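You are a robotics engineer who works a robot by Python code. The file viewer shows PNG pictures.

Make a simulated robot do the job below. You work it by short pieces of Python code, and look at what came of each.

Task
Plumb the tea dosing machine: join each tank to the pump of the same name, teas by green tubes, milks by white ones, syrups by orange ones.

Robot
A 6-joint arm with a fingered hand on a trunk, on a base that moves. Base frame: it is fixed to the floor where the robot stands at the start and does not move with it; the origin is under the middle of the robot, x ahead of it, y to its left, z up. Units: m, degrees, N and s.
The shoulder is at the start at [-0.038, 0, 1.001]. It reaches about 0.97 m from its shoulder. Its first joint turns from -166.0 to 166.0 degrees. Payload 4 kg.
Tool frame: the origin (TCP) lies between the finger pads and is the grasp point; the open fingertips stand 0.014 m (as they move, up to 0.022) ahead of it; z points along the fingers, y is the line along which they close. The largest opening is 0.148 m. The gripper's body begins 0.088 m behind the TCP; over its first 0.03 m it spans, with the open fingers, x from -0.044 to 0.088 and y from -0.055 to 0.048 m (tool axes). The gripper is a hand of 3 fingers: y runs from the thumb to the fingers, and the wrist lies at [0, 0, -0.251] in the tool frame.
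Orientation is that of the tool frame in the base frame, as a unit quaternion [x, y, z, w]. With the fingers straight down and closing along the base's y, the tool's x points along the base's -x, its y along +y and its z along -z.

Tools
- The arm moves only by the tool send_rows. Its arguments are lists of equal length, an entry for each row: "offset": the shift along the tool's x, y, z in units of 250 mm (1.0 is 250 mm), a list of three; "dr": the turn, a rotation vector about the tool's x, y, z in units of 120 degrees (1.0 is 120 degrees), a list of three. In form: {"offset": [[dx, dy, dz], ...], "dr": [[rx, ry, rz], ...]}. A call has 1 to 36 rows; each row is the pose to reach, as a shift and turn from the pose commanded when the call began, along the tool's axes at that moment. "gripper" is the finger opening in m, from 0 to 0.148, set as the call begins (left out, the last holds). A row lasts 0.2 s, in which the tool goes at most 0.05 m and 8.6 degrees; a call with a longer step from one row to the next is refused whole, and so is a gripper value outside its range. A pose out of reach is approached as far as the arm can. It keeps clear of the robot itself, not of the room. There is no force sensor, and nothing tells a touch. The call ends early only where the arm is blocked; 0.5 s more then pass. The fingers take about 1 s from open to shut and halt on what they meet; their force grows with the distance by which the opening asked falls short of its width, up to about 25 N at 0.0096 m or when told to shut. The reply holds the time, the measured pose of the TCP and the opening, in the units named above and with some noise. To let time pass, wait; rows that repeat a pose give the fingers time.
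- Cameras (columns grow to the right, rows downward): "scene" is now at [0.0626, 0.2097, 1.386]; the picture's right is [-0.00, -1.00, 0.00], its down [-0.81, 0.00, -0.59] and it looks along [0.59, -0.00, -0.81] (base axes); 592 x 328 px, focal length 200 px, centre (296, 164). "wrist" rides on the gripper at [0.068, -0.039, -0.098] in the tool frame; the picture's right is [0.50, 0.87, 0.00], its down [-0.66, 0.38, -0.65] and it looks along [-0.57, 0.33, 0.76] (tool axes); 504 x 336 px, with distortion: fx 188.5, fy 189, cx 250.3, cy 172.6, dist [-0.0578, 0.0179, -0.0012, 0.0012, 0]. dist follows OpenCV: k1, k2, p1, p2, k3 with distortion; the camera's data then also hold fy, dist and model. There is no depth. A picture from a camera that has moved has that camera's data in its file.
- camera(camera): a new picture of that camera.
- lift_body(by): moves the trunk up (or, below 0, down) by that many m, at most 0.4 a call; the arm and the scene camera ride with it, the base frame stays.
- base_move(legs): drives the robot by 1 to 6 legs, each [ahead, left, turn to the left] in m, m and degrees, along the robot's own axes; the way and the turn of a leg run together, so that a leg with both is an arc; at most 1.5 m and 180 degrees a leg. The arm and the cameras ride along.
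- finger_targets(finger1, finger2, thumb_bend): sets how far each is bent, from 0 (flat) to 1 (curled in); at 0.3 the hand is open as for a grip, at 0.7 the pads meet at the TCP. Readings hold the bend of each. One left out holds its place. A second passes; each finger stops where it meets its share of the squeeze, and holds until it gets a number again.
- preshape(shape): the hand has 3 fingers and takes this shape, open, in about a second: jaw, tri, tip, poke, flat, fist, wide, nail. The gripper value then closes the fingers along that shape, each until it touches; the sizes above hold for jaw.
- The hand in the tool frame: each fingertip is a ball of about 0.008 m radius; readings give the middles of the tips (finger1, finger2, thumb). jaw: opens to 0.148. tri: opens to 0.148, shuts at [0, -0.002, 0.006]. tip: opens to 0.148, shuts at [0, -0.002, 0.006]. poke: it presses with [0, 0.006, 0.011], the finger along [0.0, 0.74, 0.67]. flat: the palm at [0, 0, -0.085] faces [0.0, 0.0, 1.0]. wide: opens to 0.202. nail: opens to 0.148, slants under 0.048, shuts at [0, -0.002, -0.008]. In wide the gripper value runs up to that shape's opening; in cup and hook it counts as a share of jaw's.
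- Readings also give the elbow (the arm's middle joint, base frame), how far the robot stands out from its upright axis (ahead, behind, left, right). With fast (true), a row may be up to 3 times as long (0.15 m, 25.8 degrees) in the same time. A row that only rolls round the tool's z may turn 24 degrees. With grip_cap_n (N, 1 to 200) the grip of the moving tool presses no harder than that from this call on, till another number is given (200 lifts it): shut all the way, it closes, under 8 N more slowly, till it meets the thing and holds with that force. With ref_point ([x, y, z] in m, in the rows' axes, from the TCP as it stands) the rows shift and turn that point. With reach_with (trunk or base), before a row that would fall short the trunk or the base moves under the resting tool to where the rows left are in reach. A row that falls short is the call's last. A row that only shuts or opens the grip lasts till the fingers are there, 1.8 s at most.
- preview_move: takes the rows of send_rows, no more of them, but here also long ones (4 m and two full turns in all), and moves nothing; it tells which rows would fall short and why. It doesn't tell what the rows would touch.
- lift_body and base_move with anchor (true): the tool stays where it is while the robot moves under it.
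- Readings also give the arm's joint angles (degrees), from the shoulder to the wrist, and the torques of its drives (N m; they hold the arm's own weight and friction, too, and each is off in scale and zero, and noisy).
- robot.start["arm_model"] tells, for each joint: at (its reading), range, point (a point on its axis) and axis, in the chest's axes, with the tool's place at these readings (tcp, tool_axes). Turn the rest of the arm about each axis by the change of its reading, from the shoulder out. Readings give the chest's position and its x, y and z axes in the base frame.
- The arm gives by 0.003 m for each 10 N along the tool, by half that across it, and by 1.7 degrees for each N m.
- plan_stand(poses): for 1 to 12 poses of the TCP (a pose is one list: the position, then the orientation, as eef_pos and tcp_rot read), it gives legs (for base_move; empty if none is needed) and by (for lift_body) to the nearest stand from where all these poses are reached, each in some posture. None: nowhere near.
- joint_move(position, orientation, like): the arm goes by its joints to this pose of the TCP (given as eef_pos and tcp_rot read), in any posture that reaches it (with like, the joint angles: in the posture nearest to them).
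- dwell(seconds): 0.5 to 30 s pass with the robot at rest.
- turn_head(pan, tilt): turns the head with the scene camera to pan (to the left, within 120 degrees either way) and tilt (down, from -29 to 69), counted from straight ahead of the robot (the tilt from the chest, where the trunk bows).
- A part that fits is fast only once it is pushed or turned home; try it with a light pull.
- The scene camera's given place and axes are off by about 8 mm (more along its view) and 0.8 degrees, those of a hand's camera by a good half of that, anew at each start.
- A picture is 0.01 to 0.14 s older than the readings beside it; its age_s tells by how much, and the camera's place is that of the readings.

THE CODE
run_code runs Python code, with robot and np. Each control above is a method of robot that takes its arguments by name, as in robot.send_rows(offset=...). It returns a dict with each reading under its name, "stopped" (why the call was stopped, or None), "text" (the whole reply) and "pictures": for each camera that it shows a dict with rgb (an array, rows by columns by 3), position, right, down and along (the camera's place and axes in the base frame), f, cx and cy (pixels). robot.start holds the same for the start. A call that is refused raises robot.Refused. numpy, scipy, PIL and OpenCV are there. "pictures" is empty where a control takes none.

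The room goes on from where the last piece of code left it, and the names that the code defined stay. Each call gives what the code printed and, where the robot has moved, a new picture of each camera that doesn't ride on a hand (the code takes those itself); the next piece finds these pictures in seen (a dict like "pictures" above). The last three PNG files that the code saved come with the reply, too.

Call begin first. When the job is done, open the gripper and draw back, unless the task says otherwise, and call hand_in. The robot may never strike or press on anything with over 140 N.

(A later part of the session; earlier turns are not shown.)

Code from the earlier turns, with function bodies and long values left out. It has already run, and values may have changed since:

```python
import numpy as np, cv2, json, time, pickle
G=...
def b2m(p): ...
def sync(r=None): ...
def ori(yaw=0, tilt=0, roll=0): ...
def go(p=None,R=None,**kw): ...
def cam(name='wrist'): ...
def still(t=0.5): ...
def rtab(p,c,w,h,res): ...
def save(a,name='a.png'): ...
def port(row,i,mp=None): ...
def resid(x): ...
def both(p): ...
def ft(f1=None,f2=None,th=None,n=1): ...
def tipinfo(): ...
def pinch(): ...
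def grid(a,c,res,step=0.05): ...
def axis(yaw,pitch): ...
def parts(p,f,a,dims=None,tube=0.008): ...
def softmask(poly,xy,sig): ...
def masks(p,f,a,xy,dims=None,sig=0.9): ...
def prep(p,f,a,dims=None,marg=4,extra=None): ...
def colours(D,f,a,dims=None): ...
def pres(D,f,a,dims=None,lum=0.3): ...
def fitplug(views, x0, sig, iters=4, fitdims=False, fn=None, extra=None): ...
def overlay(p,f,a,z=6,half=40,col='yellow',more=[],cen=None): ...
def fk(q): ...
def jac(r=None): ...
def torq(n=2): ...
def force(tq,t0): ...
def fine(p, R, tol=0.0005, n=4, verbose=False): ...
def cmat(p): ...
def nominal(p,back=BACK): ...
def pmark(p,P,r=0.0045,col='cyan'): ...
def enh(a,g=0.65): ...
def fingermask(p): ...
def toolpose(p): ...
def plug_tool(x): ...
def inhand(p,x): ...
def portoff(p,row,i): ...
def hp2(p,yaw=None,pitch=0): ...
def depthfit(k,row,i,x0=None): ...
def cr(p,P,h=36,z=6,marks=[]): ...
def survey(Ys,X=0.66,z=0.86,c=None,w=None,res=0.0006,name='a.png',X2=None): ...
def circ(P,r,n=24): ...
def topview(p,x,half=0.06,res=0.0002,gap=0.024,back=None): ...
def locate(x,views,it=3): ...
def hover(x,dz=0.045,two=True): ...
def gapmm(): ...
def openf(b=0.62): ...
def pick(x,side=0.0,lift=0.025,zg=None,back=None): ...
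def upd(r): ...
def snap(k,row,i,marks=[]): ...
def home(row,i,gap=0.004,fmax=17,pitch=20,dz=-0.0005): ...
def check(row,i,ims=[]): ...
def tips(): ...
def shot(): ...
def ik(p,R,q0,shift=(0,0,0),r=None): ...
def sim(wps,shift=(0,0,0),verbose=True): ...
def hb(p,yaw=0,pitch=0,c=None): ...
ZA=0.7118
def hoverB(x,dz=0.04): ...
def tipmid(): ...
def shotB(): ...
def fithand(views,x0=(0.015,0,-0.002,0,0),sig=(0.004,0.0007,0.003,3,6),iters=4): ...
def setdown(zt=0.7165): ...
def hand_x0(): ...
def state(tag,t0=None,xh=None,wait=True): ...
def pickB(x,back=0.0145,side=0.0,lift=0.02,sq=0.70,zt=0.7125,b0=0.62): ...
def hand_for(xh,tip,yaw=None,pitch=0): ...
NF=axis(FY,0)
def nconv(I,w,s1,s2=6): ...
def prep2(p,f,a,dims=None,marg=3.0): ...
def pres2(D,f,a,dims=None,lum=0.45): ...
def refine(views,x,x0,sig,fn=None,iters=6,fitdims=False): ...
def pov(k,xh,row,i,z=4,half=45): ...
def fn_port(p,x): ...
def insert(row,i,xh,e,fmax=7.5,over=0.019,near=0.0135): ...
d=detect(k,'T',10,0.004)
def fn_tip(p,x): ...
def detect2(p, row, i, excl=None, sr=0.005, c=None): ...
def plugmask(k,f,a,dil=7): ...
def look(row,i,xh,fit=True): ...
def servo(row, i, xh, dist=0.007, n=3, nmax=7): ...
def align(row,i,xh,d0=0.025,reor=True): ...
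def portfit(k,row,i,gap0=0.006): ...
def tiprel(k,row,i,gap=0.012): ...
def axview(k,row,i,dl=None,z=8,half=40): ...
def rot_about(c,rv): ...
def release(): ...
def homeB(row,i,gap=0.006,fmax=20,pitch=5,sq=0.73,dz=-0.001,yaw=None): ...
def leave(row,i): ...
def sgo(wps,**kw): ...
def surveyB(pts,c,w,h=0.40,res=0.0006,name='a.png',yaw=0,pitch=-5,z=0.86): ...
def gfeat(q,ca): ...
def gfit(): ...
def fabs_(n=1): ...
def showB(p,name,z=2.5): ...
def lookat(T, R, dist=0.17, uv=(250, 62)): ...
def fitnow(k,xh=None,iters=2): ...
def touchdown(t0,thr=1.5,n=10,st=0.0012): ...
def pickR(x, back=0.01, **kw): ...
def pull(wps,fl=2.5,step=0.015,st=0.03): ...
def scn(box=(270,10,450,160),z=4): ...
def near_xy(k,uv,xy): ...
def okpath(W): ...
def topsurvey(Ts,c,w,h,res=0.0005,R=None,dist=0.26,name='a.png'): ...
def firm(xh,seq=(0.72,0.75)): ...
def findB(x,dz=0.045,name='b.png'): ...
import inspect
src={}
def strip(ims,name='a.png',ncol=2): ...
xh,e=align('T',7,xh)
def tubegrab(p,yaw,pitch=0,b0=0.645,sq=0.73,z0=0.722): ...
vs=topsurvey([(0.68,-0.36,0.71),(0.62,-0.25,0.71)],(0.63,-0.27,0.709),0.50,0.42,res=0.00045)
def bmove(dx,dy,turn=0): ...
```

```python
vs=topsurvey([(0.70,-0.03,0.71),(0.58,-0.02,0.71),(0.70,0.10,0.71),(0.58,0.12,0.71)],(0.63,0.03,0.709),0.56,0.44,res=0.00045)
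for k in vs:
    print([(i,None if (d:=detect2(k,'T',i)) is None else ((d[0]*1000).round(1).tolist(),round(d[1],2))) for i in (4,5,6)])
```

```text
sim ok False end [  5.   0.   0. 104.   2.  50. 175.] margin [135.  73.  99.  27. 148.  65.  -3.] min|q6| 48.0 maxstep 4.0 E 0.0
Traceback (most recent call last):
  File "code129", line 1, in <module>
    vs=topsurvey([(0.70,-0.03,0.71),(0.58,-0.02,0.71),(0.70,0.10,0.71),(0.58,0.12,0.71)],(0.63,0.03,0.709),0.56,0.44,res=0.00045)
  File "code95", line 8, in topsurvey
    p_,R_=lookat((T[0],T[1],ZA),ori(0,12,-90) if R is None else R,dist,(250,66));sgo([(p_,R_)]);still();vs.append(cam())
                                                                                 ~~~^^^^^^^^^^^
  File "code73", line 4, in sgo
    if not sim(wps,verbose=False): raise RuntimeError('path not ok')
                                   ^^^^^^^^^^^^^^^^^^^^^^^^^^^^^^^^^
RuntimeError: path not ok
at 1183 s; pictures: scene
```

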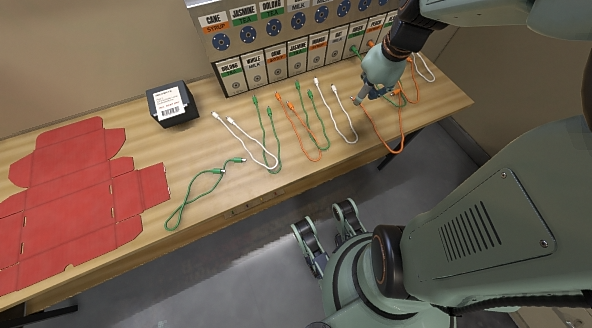

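```python
def tsv(Ts,yaw=0,tilt=12,dist=0.26):
    out=[]
    for T in Ts:
        for dy in (0,15,30,45,-15):
            p_,R_=lookat((T[0],T[1],ZA),ori(yaw+dy,tilt,-90),dist,(250,66))
            import io,contextlib
            with contextlib.redirect_stdout(io.StringIO()):
                ok=sim([(p_,R_)],verbose=False) and okpath([(p_,R_)])
            if ok: break
        else: print('no view',T);continue
        sgo([(p_,R_)]);still();out.append(cam())
    return out
def mos(vs,c,w,h,res=0.00045,name='a.png'):
    best=None
    for k in vs:
        a=rtab(k,c,w,h,res)
        q=dict(k);m=(~fingermask(k)).astype(np.uint8);m[:2]=0;m[-2:]=0;m[:,:2]=0;m[:,-2:]=0
        dt=cv2.distanceTransform(m,cv2.DIST_L2,3);q['rgb']=np.repeat(np.clip(dt*3,0,255).astype(np.uint8)[...,None],3,2)
        s=rtab(q,c,w,h,res)[...,0].astype(float)
        if best is None: best=s;out=a.copy()
        else: mk=s>best;out[mk]=a[mk];best=np.maximum(best,s)
    out=np.array(grid(out,c,res,0.05));save(out,name);return out
vs=G.shots[-2:]
vs=vs+tsv([(0.60,0.12),(0.72,0.10)])
mos(vs,(0.63,0.03,0.709),0.56,0.44)
for k in vs:
    print([(i,None if (d:=detect2(k,'T',i)) is None else ((d[0]*1000).round(1).tolist(),round(d[1],2))) for i in (4,5,6)])
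```

```text
[(4, ([0.0, 0.9, 0.6], 0.92)), (5, ([0.0, 1.1, 0.6], 0.88)), (6, None)]
[(4, ([0.0, 1.3, -1.0], 0.81)), (5, None), (6, None)]
[(4, None), (5, None), (6, None)]
[(4, None), (5, None), (6, None)]
at 1186 s; pictures: scene, a.png
```

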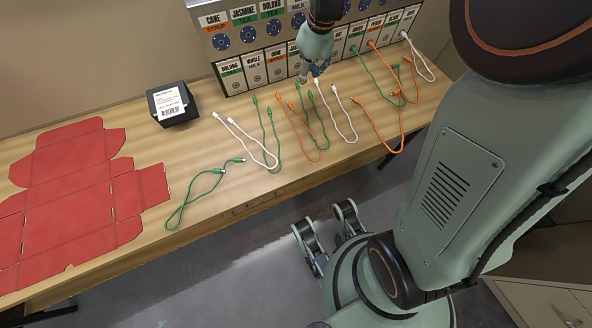

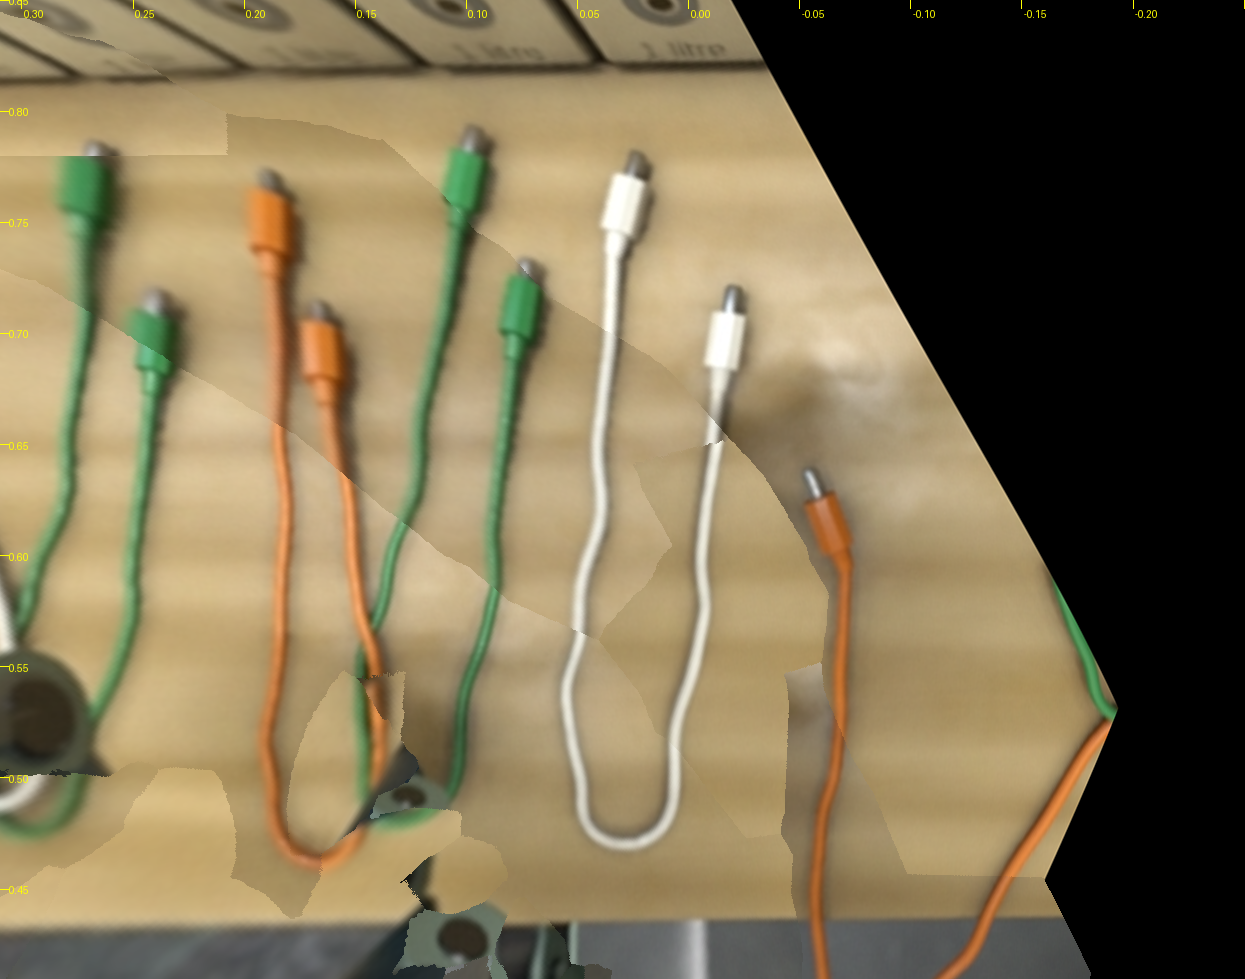

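```python
G.yaw0=0
sgo([hb((0.72,0.0,0.82),0,-5)])
x=findB(np.array([0.770,0.027,ZA,-10,0]))
xh=pickB(x);a1=np.hstack(G.ims)
xh=firm(xh);print(G.last['joint angles'])
```

```text
plug [  0.7679   0.0253   0.71   -13.2788  -0.0392] 1.03
sim ok False end [ 12.  15.   0. 113. 137.   2.  46.] margin [149.  97.  99.  32.  27. 110.  96.] min|q6| 2.0 maxstep 33.0 E 0.0002
Traceback (most recent call last):
  File "code131", line 4, in <module>
    xh=pickB(x);a1=np.hstack(G.ims)
  File "code73", line 4, in sgo
    if not sim(wps,verbose=False): raise RuntimeError('path not ok')
                                   ^^^^^^^^^^^^^^^^^^^^^^^^^^^^^^^^^
RuntimeError: path not ok
at 1192 s; pictures: scene, b.png
```

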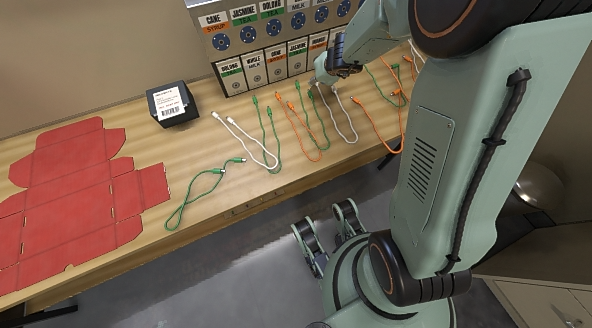

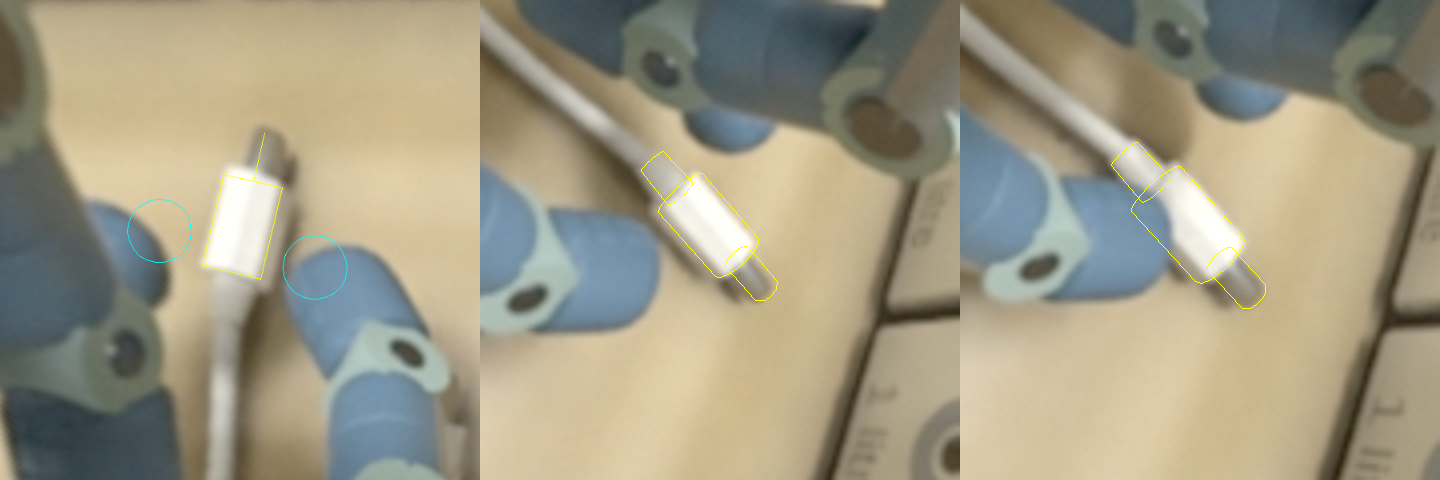

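```python
sgo([hb((0.73,0.0,0.80),0,-5)])
bmove(0,0.11)
sgo([hb((0.72,0.02,0.80),-5,-5)])
x=findB(x)
xh=pickB(x);a1=np.hstack(G.ims)
xh=firm(xh);print(G.last['joint angles'])
```

```text
sim ok False end [ 22.   9.   0. 108.  46.  23. 122.] margin [142.  93.  99.  32.  60.  92.  50.] min|q6| 6.0 maxstep 30.0 E 0.0001
Traceback (most recent call last):
  File "code132", line 1, in <module>
    sgo([hb((0.73,0.0,0.80),0,-5)])
    ~~~^^^^^^^^^^^^^^^^^^^^^^^^^^^^
  File "code73", line 4, in sgo
    if not sim(wps,verbose=False): raise RuntimeError('path not ok')
                                   ^^^^^^^^^^^^^^^^^^^^^^^^^^^^^^^^^
RuntimeError: path not ok
at 1192 s; pictures: none, as the robot has not moved
```

```python
def bmove(dx,dy,turn=0,anchor=False):
    r=robot.base_move(legs=[[dx,dy,turn]],**({'anchor':True} if anchor else {}));sync(r);still();sync()
    print(r['stopped'],G.last['robot x, y, heading'],'chest',b2m(G.last['chest position']).round(3),'pinch',pinch().round(3),G.last['joint angles']);return r
print(pinch(),G.last['joint angles'])
r=bmove(0,0.11,anchor=True)
x=findB(x)
xh=pickB(x);a1=np.hstack(G.ims)
xh=firm(xh);print(G.last['joint angles'])
```

```text
[0.73964931 0.02569943 0.74462517] [14.7, 12.6, 0.0, 115.3, 103.7, 5.5, 75.5]
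None [0.0906, 0.2994, 15.5] chest [0.121 0.264 0.883] pinch [0.74  0.026 0.744] [28.2, 18.0, 0.0, 107.5, 81.0, 16.3, 90.2]
plug [  0.7699   0.0269   0.708  -11.6549  -0.0684] 1.14
down 0.7124 [0.7546 0.0291 0.7136] [ 2.1 -1.6  4.3]
shut r [13.9 15.2 28. ] z [  9.1   7.8 -38.9] gap 11.0 mid [-0.7  5.4  8.4] bend [0.66, 0.65, 0.99] [ 0.8 -1.4  4. ]
up plug [15.1  1.7 -1.4] [12.9 -3.2] tips [2.9 1.9 0.2] rel z -1.6 gap 12.4 [-0.8  0.1  0.4] cost 0.76
sq 0.72 plug [13.9  0.1  0. ] [12.5 -0.9] tips [1.2 0.7 1.2] rel z -1.2 gap 11.4  cost 0.86
sq 0.75 plug [14.7 -1.4  3.1] [6.7 1.4] tips [ 2.9 -1.5  3.4] rel z -0.3 gap 8.9  cost 0.77
r [14.3 11.4 28. ] z [  9.7   6.8 -38.9] gap 8.9 mid [1.4 3.6 8.2] bend [0.66, 0.68, 1.0]
[26.2, 20.3, 0.0, 105.8, 85.5, 13.4, 88.2]
at 1216 s; pictures: scene, b.png, a.png
```

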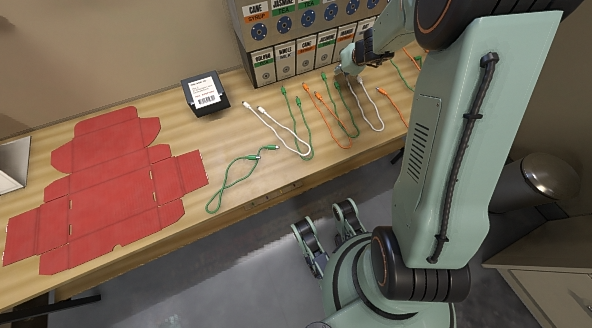

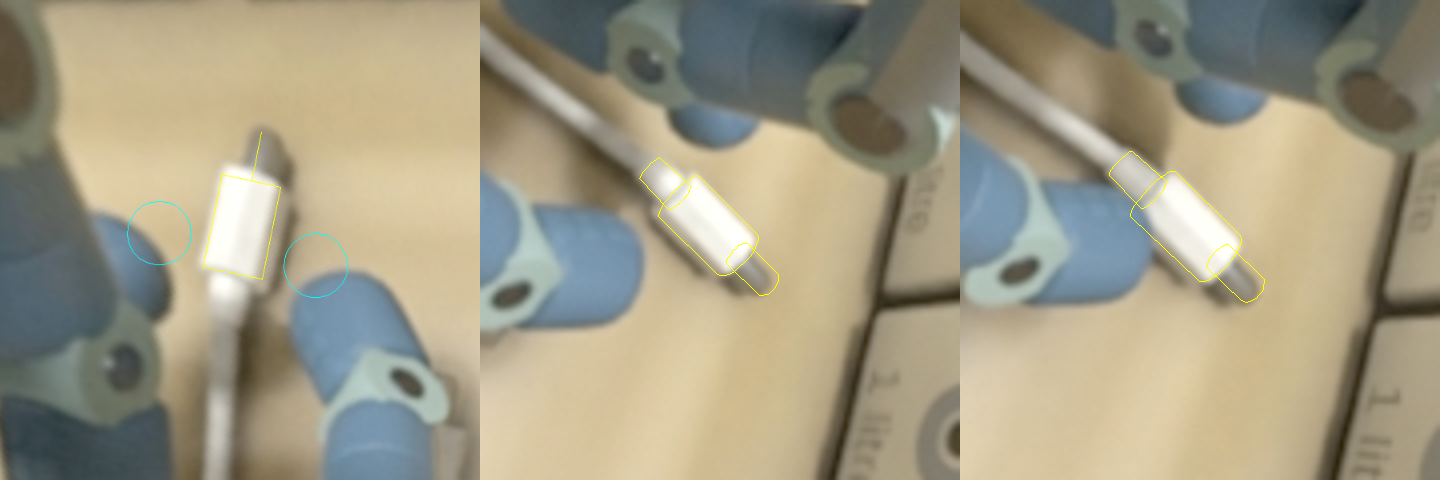

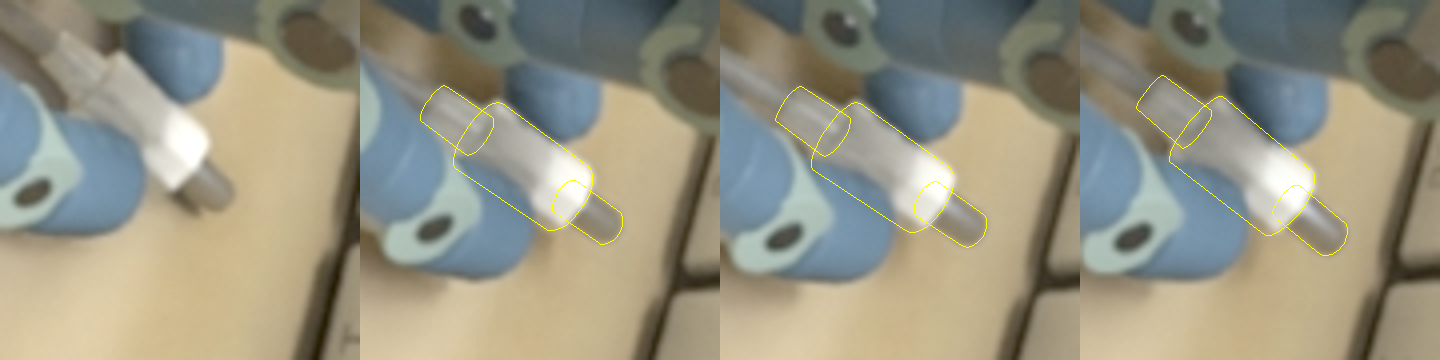

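```python
P=port('T',6)
W=[(G.cp+[-0.005,0,0.03],G.cR),hand_for(xh,P-0.04*NF+[0,0,0.008])]
print(sim(W+[hand_for(xh,P+0.015*NF)]))
sgo(W,step=0.015);G.ims=[];xh=state('near',None,xh);i0=G.ims[0];print(tipinfo())
xh,e=align('T',6,xh);save(np.hstack([i0]+G.ims));print(G.last['joint angles'])
```

```text
sim ok True end [ 36.  33.   0.  79.  52.  31. 114.] margin [125.  85.  99.  41.  78.  84.  58.] min|q6| 13.0 maxstep 9.0 E 0.0
True
near plug [15.9 -1.   2.3] [-2.5 17.6] tips [ 2.9 -1.5  3.4] rel z -1.2 gap 8.9  cost 0.79
r [14.3 11.4 28. ] z [  9.7   6.8 -38.9] gap 8.9 mid [1.4 3.6 8.2] bend [0.66, 0.68, 1.0]
 hand [15.6 -0.5  1.5] [4.1 7.5] port ([-0.3, 1.0], 0.87, 1.0) tip-port [-26.7   2.7  -6.4] axis [ 7.9 -9.8] gap 8.9
 hand [15.7 -0.9  2.1] [5.  5.9] port ([0.1, -0.4], 0.9, 1.0) tip-port [-13.   -2.3   1. ] axis [ 1.7 -1.5] gap 8.9
 hand [15.6 -0.9  2.1] [5.  5.9] port ([0.1, -0.4], 0.9, 1.0) tip-port [-13.   -2.3   1.1] axis [ 1.7 -1.5] gap 8.9
 hand [15.6 -1.1  2.4] [4.5 7. ] port ([1.1, -0.9], 0.9, 0.88) tip-port [-8.1 -1.2  1.8] axis [ 1.3 -0.5] gap 8.9
 hand [15.5 -1.1  2.5] [5.3 6.2] port ([0.3, 0.0], 0.9, 0.84) tip-port [-5.8  1.3 -1. ] axis [ 2.  -1.3] gap 8.9
 hand [15.5 -1.2  2.6] [4.2 7.5] port ([1.2, -0.6], 0.89, 0.88) tip-port [-8.  -1.4  0.8] axis [1. 0.] gap 8.9
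 hand [15.4 -1.1  2.6] [5.8 4.6] port ([0.4, 0.0], 0.89, 0.85) tip-port [-5.8  0.6 -1.2] axis [ 2.7 -2.8] gap 8.9
 hand [15.5 -1.1  2.5] [4.  8.1] port ([0.5, -0.5], 0.89, 0.9) tip-port [-8.  -0.6  0.9] axis [0.9 0.6] gap 8.9
[36.4, 32.2, 0.0, 77.6, 41.9, 36.5, 120.4]
at 1228 s; pictures: scene, a.png
```

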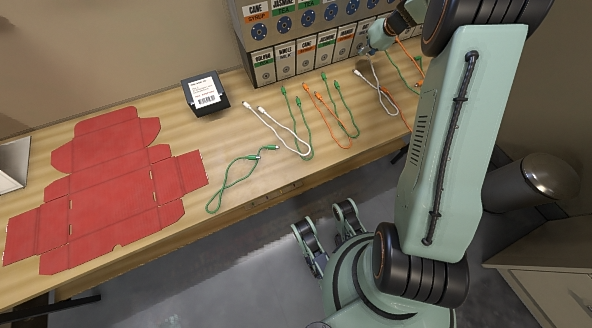

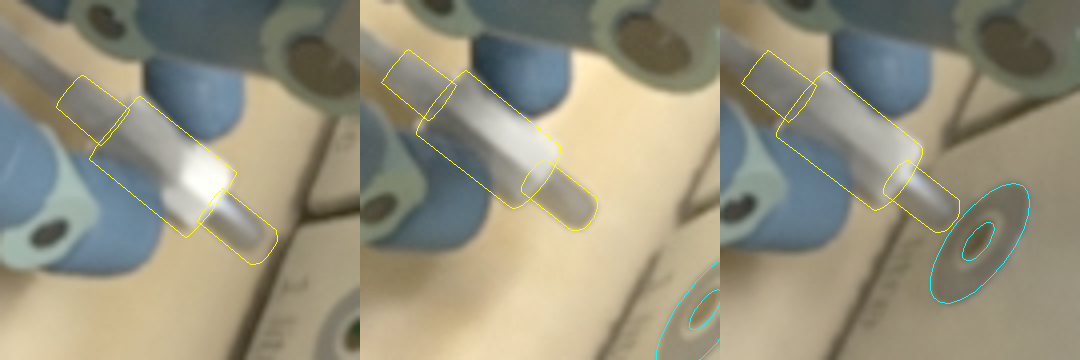

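```python
go(G.cp+[0,-0.0006,0.0011])
r_=insert('T',6,xh,e,fmax=7.5);print([np.shape(v) for v in r_])
```

```text
-4.0:[0.0, 0.1, 0.4] -2.5:[-0.5, 0.3, 0.5] -1.0:[0.1, 0.1, 0.1] 0.5:[0.0, 0.1, -0.3] 2.0:[-0.7, 0.1, -0.0] 3.5:[-2.0, 0.5, -0.8] 5.0:[-3.2, 0.5, -1.0] 6.5:[-4.2, 0.2, -0.9] 8.0:[-3.6, 0.3, -0.1] 9.5:[-4.0, 0.3, -0.7] 11.0:[-5.9, 0.4, -0.5] 12.5:[-8.3, 0.2, 0.8]
gap 7.2 [ 0.1 -0. ] [ 3.6 -1. ] tips [-18.   -2.3   1.6] r [15.2 12.9 28. ] z [  9.3   6.7 -38.9] gap 8.9 mid [1.3 6.6 8. ] bend [0.65, 0.67, 1.0]
[(), (), (), (), ()]
at 1236 s; pictures: scene, a.png
```

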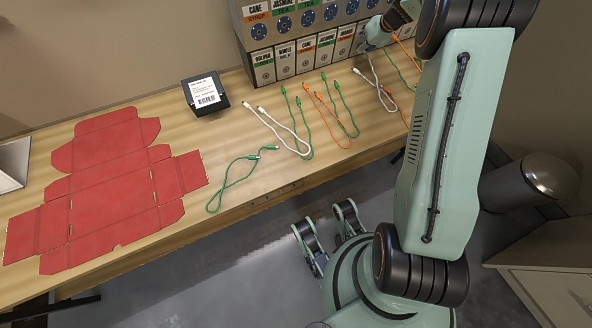

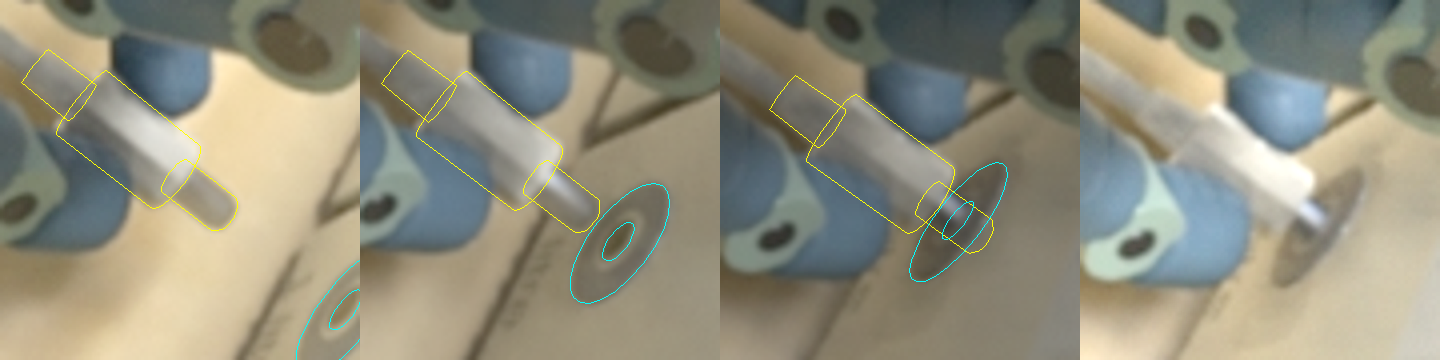

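```python
def seat(row,i,gap=0.0065,fmax=21,lv=True,**kw):
    release();k=cam();i0=axview(k,row,i,None,4.5)
    G.etol=0.03
    try:
        ims=homeB(row,i,gap=gap,fmax=fmax,**kw)
        m=((tipmid()-port(row,i))*1000);print('tips',m.round(1))
        strip([i0]+ims[:3],'a.png',4)
        if lv and -34.5<m[0]<-29: leave(row,i)
    finally: G.etol=0.012
seat('T',6,0.007)
```

```text
[-1.5  1.4 -2.6] [-40.2  -2.4   0.6] r [11.6  9.  28.9] z [  5.2   4.8 -39.3] gap 3.0 mid [1.6 3.8 5. ] bend [0.69, 0.7, 1.0]
[-4.8, 0.9, -1.7]@[-40.1, -3.3, -0.4] g3
[-7.2, 0.5, -1.2]@[-40.2, -2.1, -0.6] g1
[-9.4, 0.9, -1.5]@[-38.4, -2.2, 0.2] g1
[-11.2, 0.7, -1.5]@[-37.0, -2.2, -0.8] g3
[-12.4, 0.3, -2.0]@[-36.8, -2.8, -0.8] g2
[-12.8, 1.0, -0.5]@[-34.7, -1.1, -2.3] g2
[-13.2, 0.6, -0.7]@[-33.1, -0.7, -2.0] g1
[-16.3, -0.2, -1.0]@[-32.1, -0.4, -1.8] g2
[-17.5, -0.7, -1.1]@[-30.0, -0.6, -1.9] g2
[-19.3, -0.8, -1.2]@[-30.5, 1.5, -0.7] g2
[-22.1, 0.5, -0.1]@[-28.8, 0.5, -2.4] g2
tips [-28.8   0.5  -2.4]
at 1253 s; pictures: scene, a.png
```

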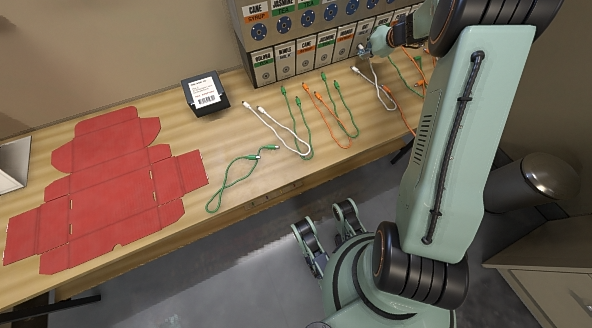

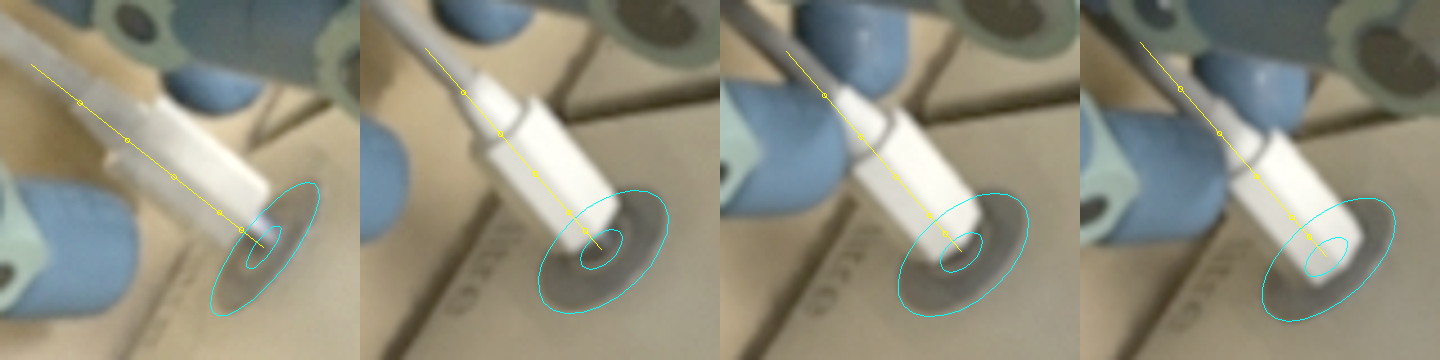

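```python
G.etol=0.03;leave('T',6);G.etol=0.012
sgo([hb((0.70,-0.08,0.88),10,-5)])
vs=tsv([(0.70,-0.08),(0.56,-0.06),(0.48,-0.15)])
mos(vs,(0.60,-0.08,0.709),0.50,0.46);
```

```text
at 1265 s; pictures: scene, b.png, a.png
```

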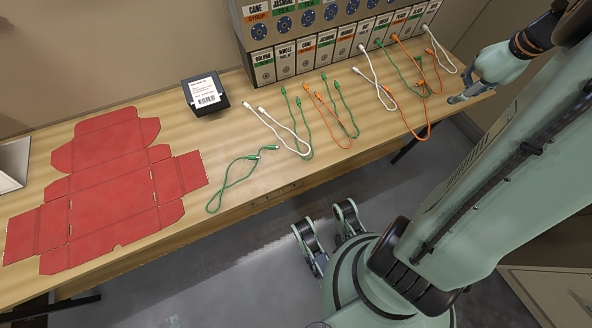

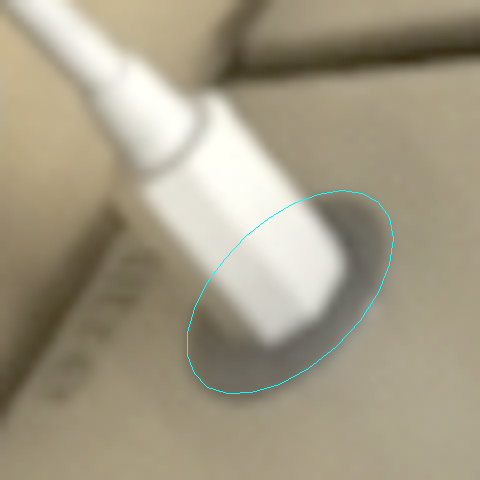

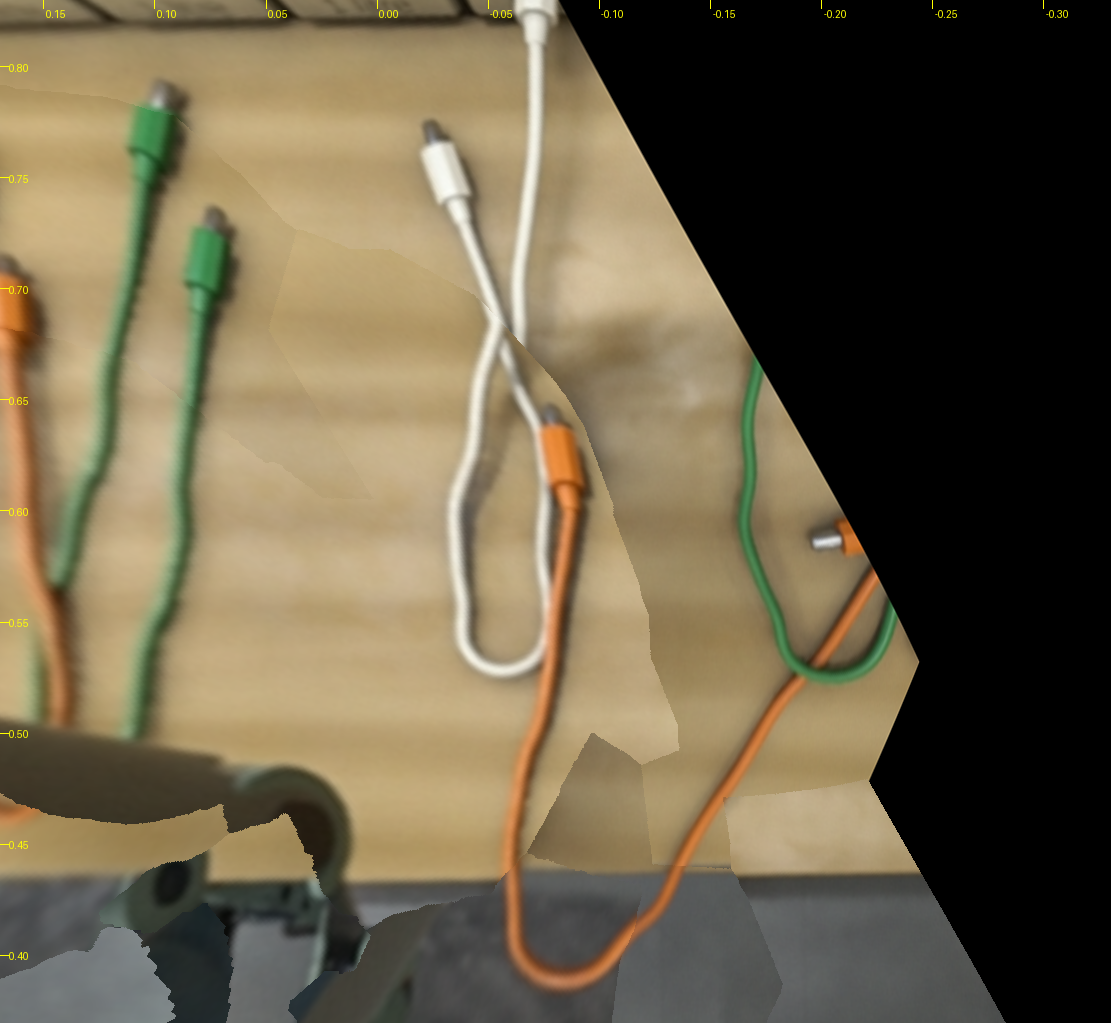

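```python
ft(0.635,0.635)
W=[hb((0.42,-0.14,0.84),45,-10),hb((0.375,-0.095,0.78),90,-10),hb((0.37,-0.10,0.745),90,-10)]
print(okpath(W),sim(W));sgo(W);still();k1=cam()
sgo([hb((0.385,-0.125,0.76),90,-10)]);still();k2=cam()
c=(0.40,-0.085,0.7073)
strip([np.array(grid(rtab(k,c,0.12,0.12,0.0002),c,0.0002,0.02)) for k in (k1,k2)]);print(G.last['joint angles'])
```

```text
sim ok True end [69. 29.  0. 96. 22. 81.  9.] margin [ 89.  89.  99.  43. 125.  29.  70.] min|q6| 60.0 maxstep 5.0 E 0.0
True True
[69.1, 31.5, 0.0, 88.0, 22.3, 85.7, 10.8]
at 1271 s; pictures: scene, a.png
```

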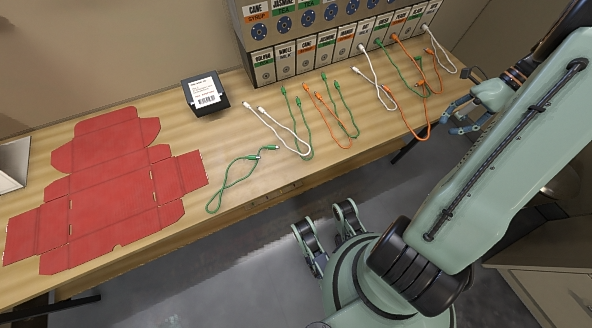

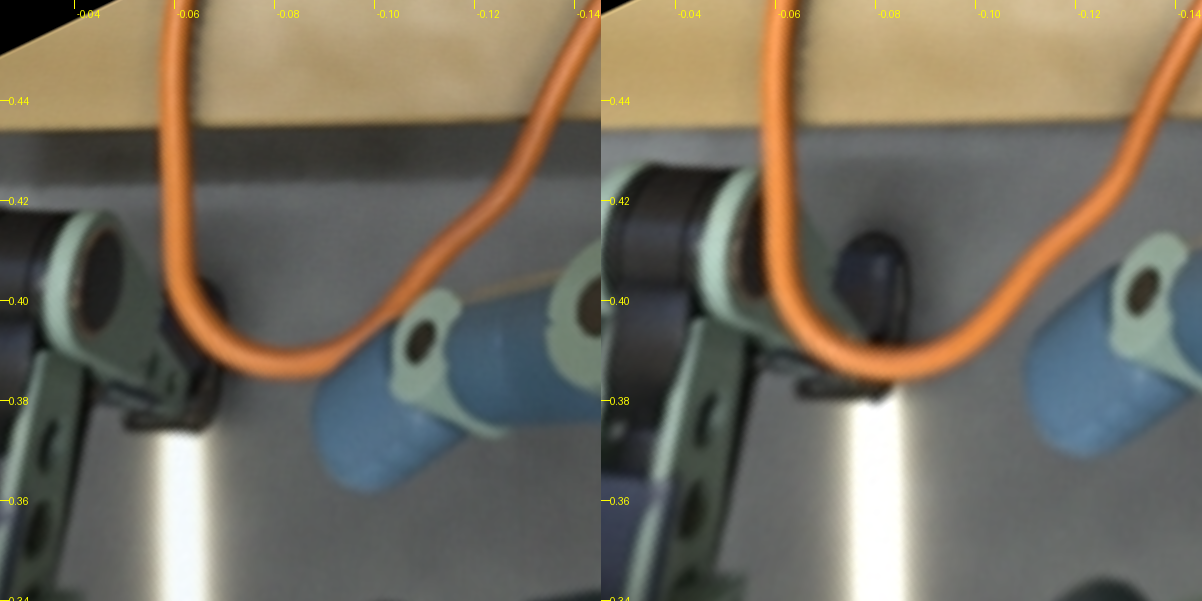

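```python
G.ims=[];ft(0.645,0.645)
g=np.array([0.388,-0.083,0.707])
sgo([hb(g+[0,0,0.03],85,-10)],step=0.02);t0=torq(2);go(*hb(g,85,-10),step=0.008);F=force(torq(2),t0);print(F.round(1));shotB()
ft(0.69,0.69);ft(0.73,0.73,None,2);print(tipinfo(),tipmid().round(4));shotB()
ims=[]
sgo([hb(g+[0.01,0.01,0.05],85,-10)],step=0.012);still();shotB();ims.append(scn((330,10,490,170),4))
sgo([hb(g+[0.05,0.03,0.12],85,-10)],step=0.012);still();shotB();ims.append(scn((330,10,490,170),4))
save(np.hstack(G.ims),'b.png');strip(ims)
```

```text
[ 0.3  0.7 -1. ]
r [ 8.8  8.9 26.4] z [  4.4   5.  -41. ] gap 1.3 mid [0.  1.9 4.7] bend [0.7, 0.7, 1.0] [ 0.3888 -0.0785  0.7117]
at 1282 s; pictures: scene, b.png, a.png
```

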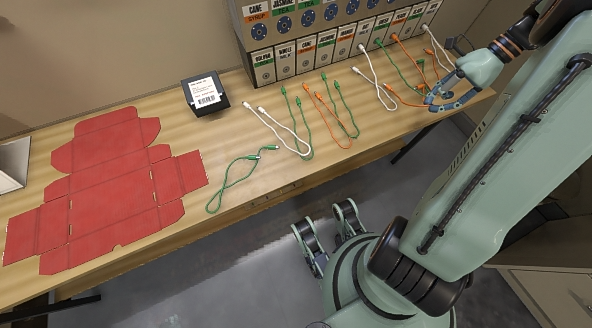

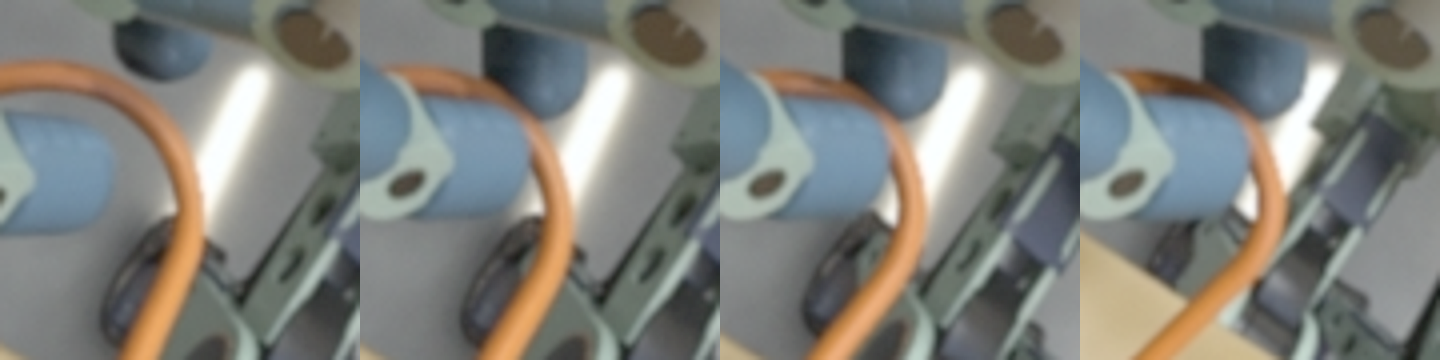

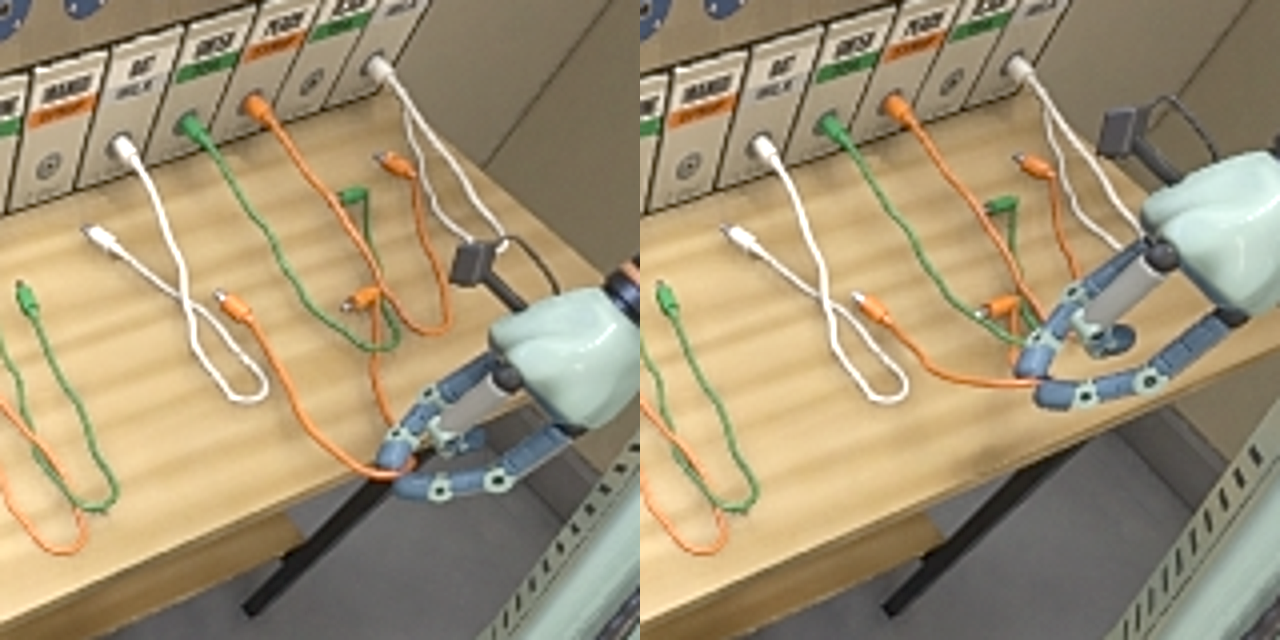

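```python
W=[hb((0.43,0.0,0.84),85,-10),hb((0.44,0.01,0.90),85,-10),hb((0.46,0.0,0.97),85,-10),hb((0.50,-0.02,1.04),85,-10)]
print(okpath(W),sim(W));ims=[];t0=torq(1)
for w in W:
    sgo([w],step=0.012);still();ims.append(scn((320,0,480,160),4));print(fabs_().round(1),round(gapmm(),1))
strip(ims)
```

```text
sim ok False end [ 60.  16.   0.  62.  32. 118.  43.] margin [101.  91.  99.  44. 132.  -3. 129.] min|q6| 86.0 maxstep 5.0 E 0.0
sim ok False end [ 60.  16.   0.  62.  32. 118.  43.] margin [101.  91.  99.  44. 132.  -3. 129.] min|q6| 86.0 maxstep 5.0 E 0.0
False False
[ 0.4  0.6 -1.1] 1.3
[ 0.4  0.3 -0.3] 0.8
[ 0.6  0.2 -0.4] 1.0
sim ok False end [ 60.  16.   0.  62.  32. 118.  43.] margin [102.  92.  99.  60. 132.  -3. 129.] min|q6| 106.0 maxstep 5.0 E 0.0
Traceback (most recent call last):
  File "code140", line 4, in <module>
    sgo([w],step=0.012);still();ims.append(scn((320,0,480,160),4));print(fabs_().round(1),round(gapmm(),1))
    ~~~^^^^^^^^^^^^^^^^
  File "code73", line 4, in sgo
    if not sim(wps,verbose=False): raise RuntimeError('path not ok')
                                   ^^^^^^^^^^^^^^^^^^^^^^^^^^^^^^^^^
RuntimeError: path not ok
at 1289 s; pictures: scene
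```

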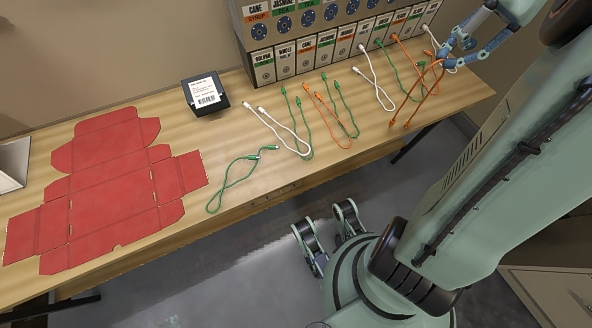

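```python
strip(ims+[scn((320,0,480,160),4)]);showB(cam(),'b.png',2)
for yaw,pit in ((85,5),(70,0),(60,0)):
    W=[hb((0.47,0.02,1.02),yaw,pit),hb((0.70,0.025,1.03),yaw,pit),hb((0.70,0.025,0.98),yaw,pit),hb((0.58,0.025,0.90),yaw,pit),hb((0.47,0.025,0.75),85,-5)]
    print(yaw,pit,sim(W),okpath(W))
```

```text
sim ok False end [ 54.  21.   0. 106.  33.  78.  22.] margin [101.  72.  99.  20. 110. -12. 100.] min|q6| 78.0 maxstep 15.0 E 0.0422
sim ok False end [ 54.  21.   0. 106.  33.  78.  22.] margin [101.  72.  99.  20. 110. -12. 100.] min|q6| 78.0 maxstep 15.0 E 0.0422
85 5 False False
sim ok False end [ 54.  21.   0. 106.  33.  78.  22.] margin [ 97.  77.  99.  16. 110.  -3.  84.] min|q6| 78.0 maxstep 17.0 E 0.0001
sim ok False end [ 54.  21.   0. 106.  33.  78.  22.] margin [ 97.  77.  99.  16. 110.  -3.  84.] min|q6| 78.0 maxstep 17.0 E 0.0001
70 0 False False
sim ok True end [ 54.  21.   0. 106.  33.  78.  22.] margin [ 95.  88.  99.  40. 113.   7.  86.] min|q6| 78.0 maxstep 7.0 E 0.0
60 0 True True
at 1295 s; pictures: scene, a.png, b.png
```

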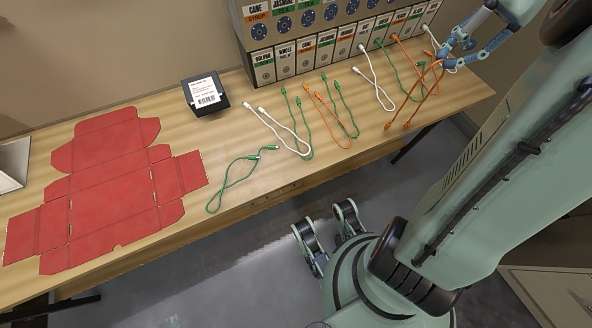

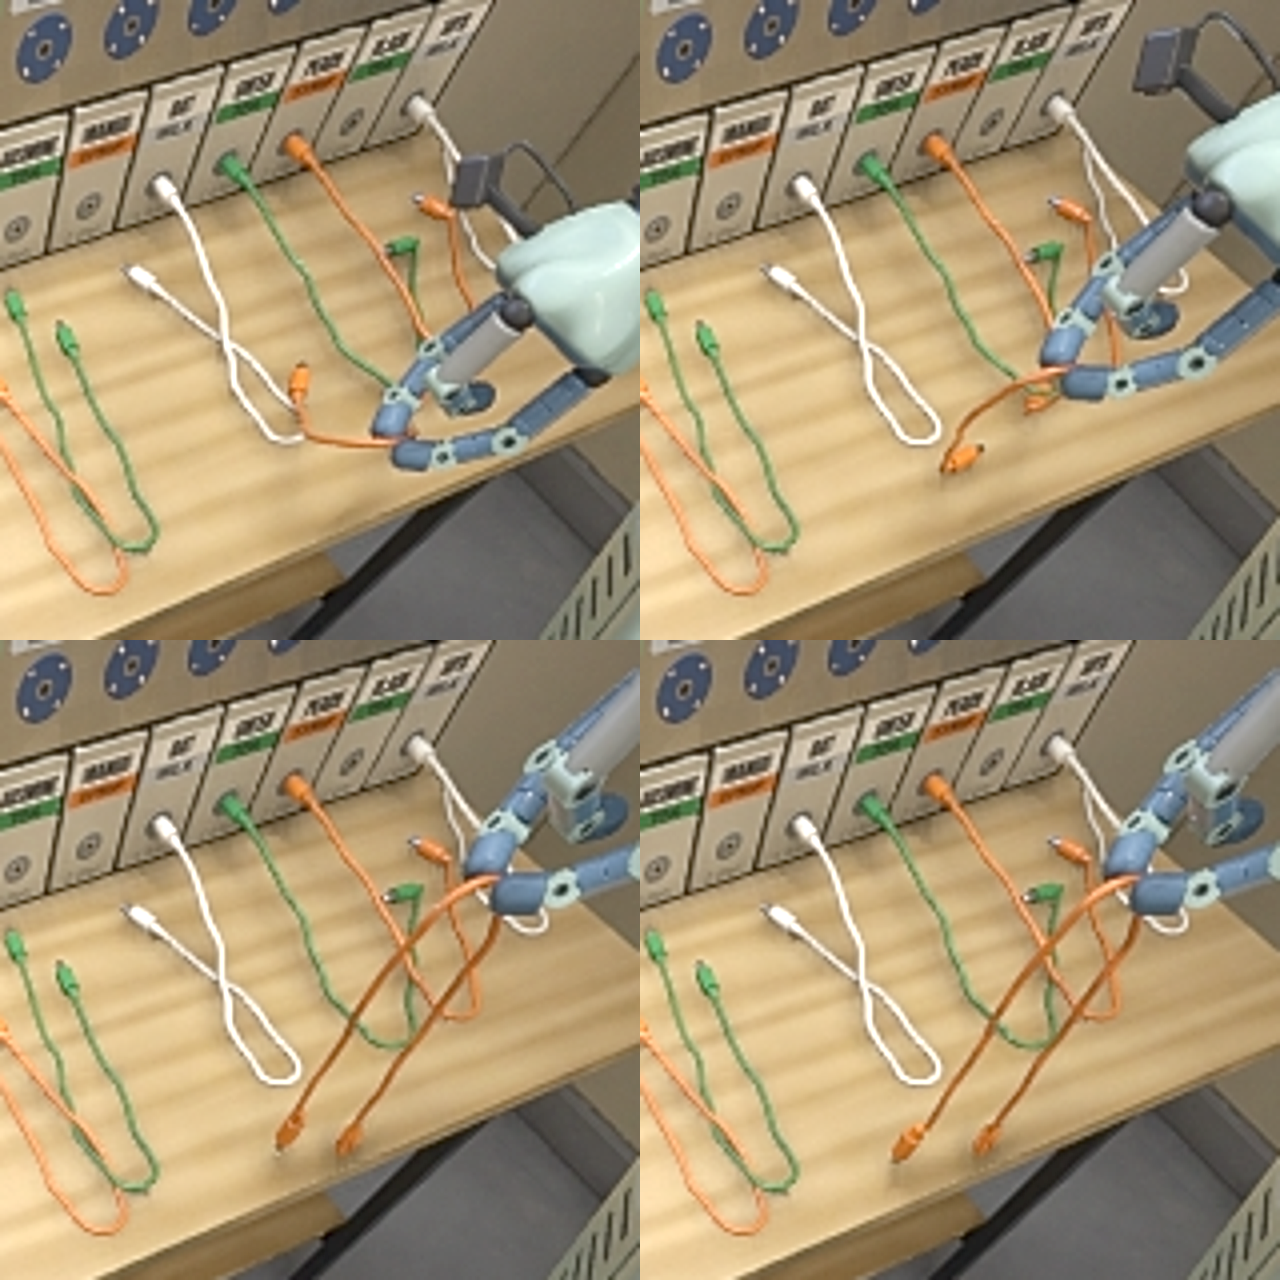

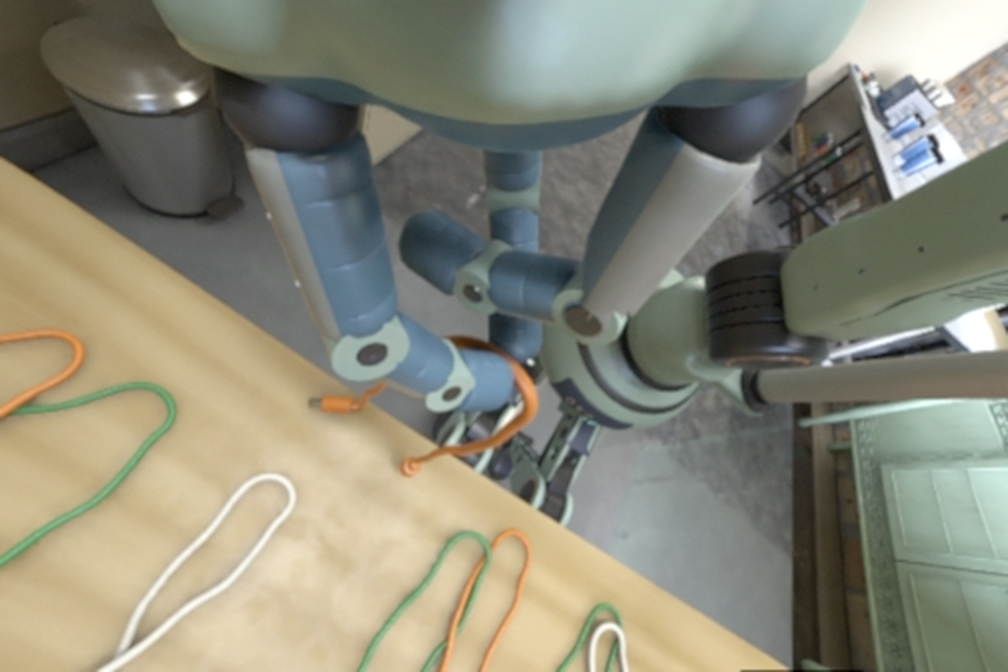

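```python
yaw,pit=60,0
sgo([hb((0.47,0.02,1.03),yaw,pit),hb((0.70,0.025,1.04),yaw,pit)],step=0.02);still(1.5);ims=[scn((270,0,450,170),3.5)]
W=[hb((0.69,0.025,0.99),yaw,pit),hb((0.60,0.025,0.93),65,pit),hb((0.51,0.025,0.84),75,-5)]
for w in W:
    sgo([w],step=0.015);still();ims.append(scn((270,0,450,170),3.5))
strip(ims);showB(cam(),'b.png',2)
```

```text
at 1310 s; pictures: scene, a.png, b.png
```

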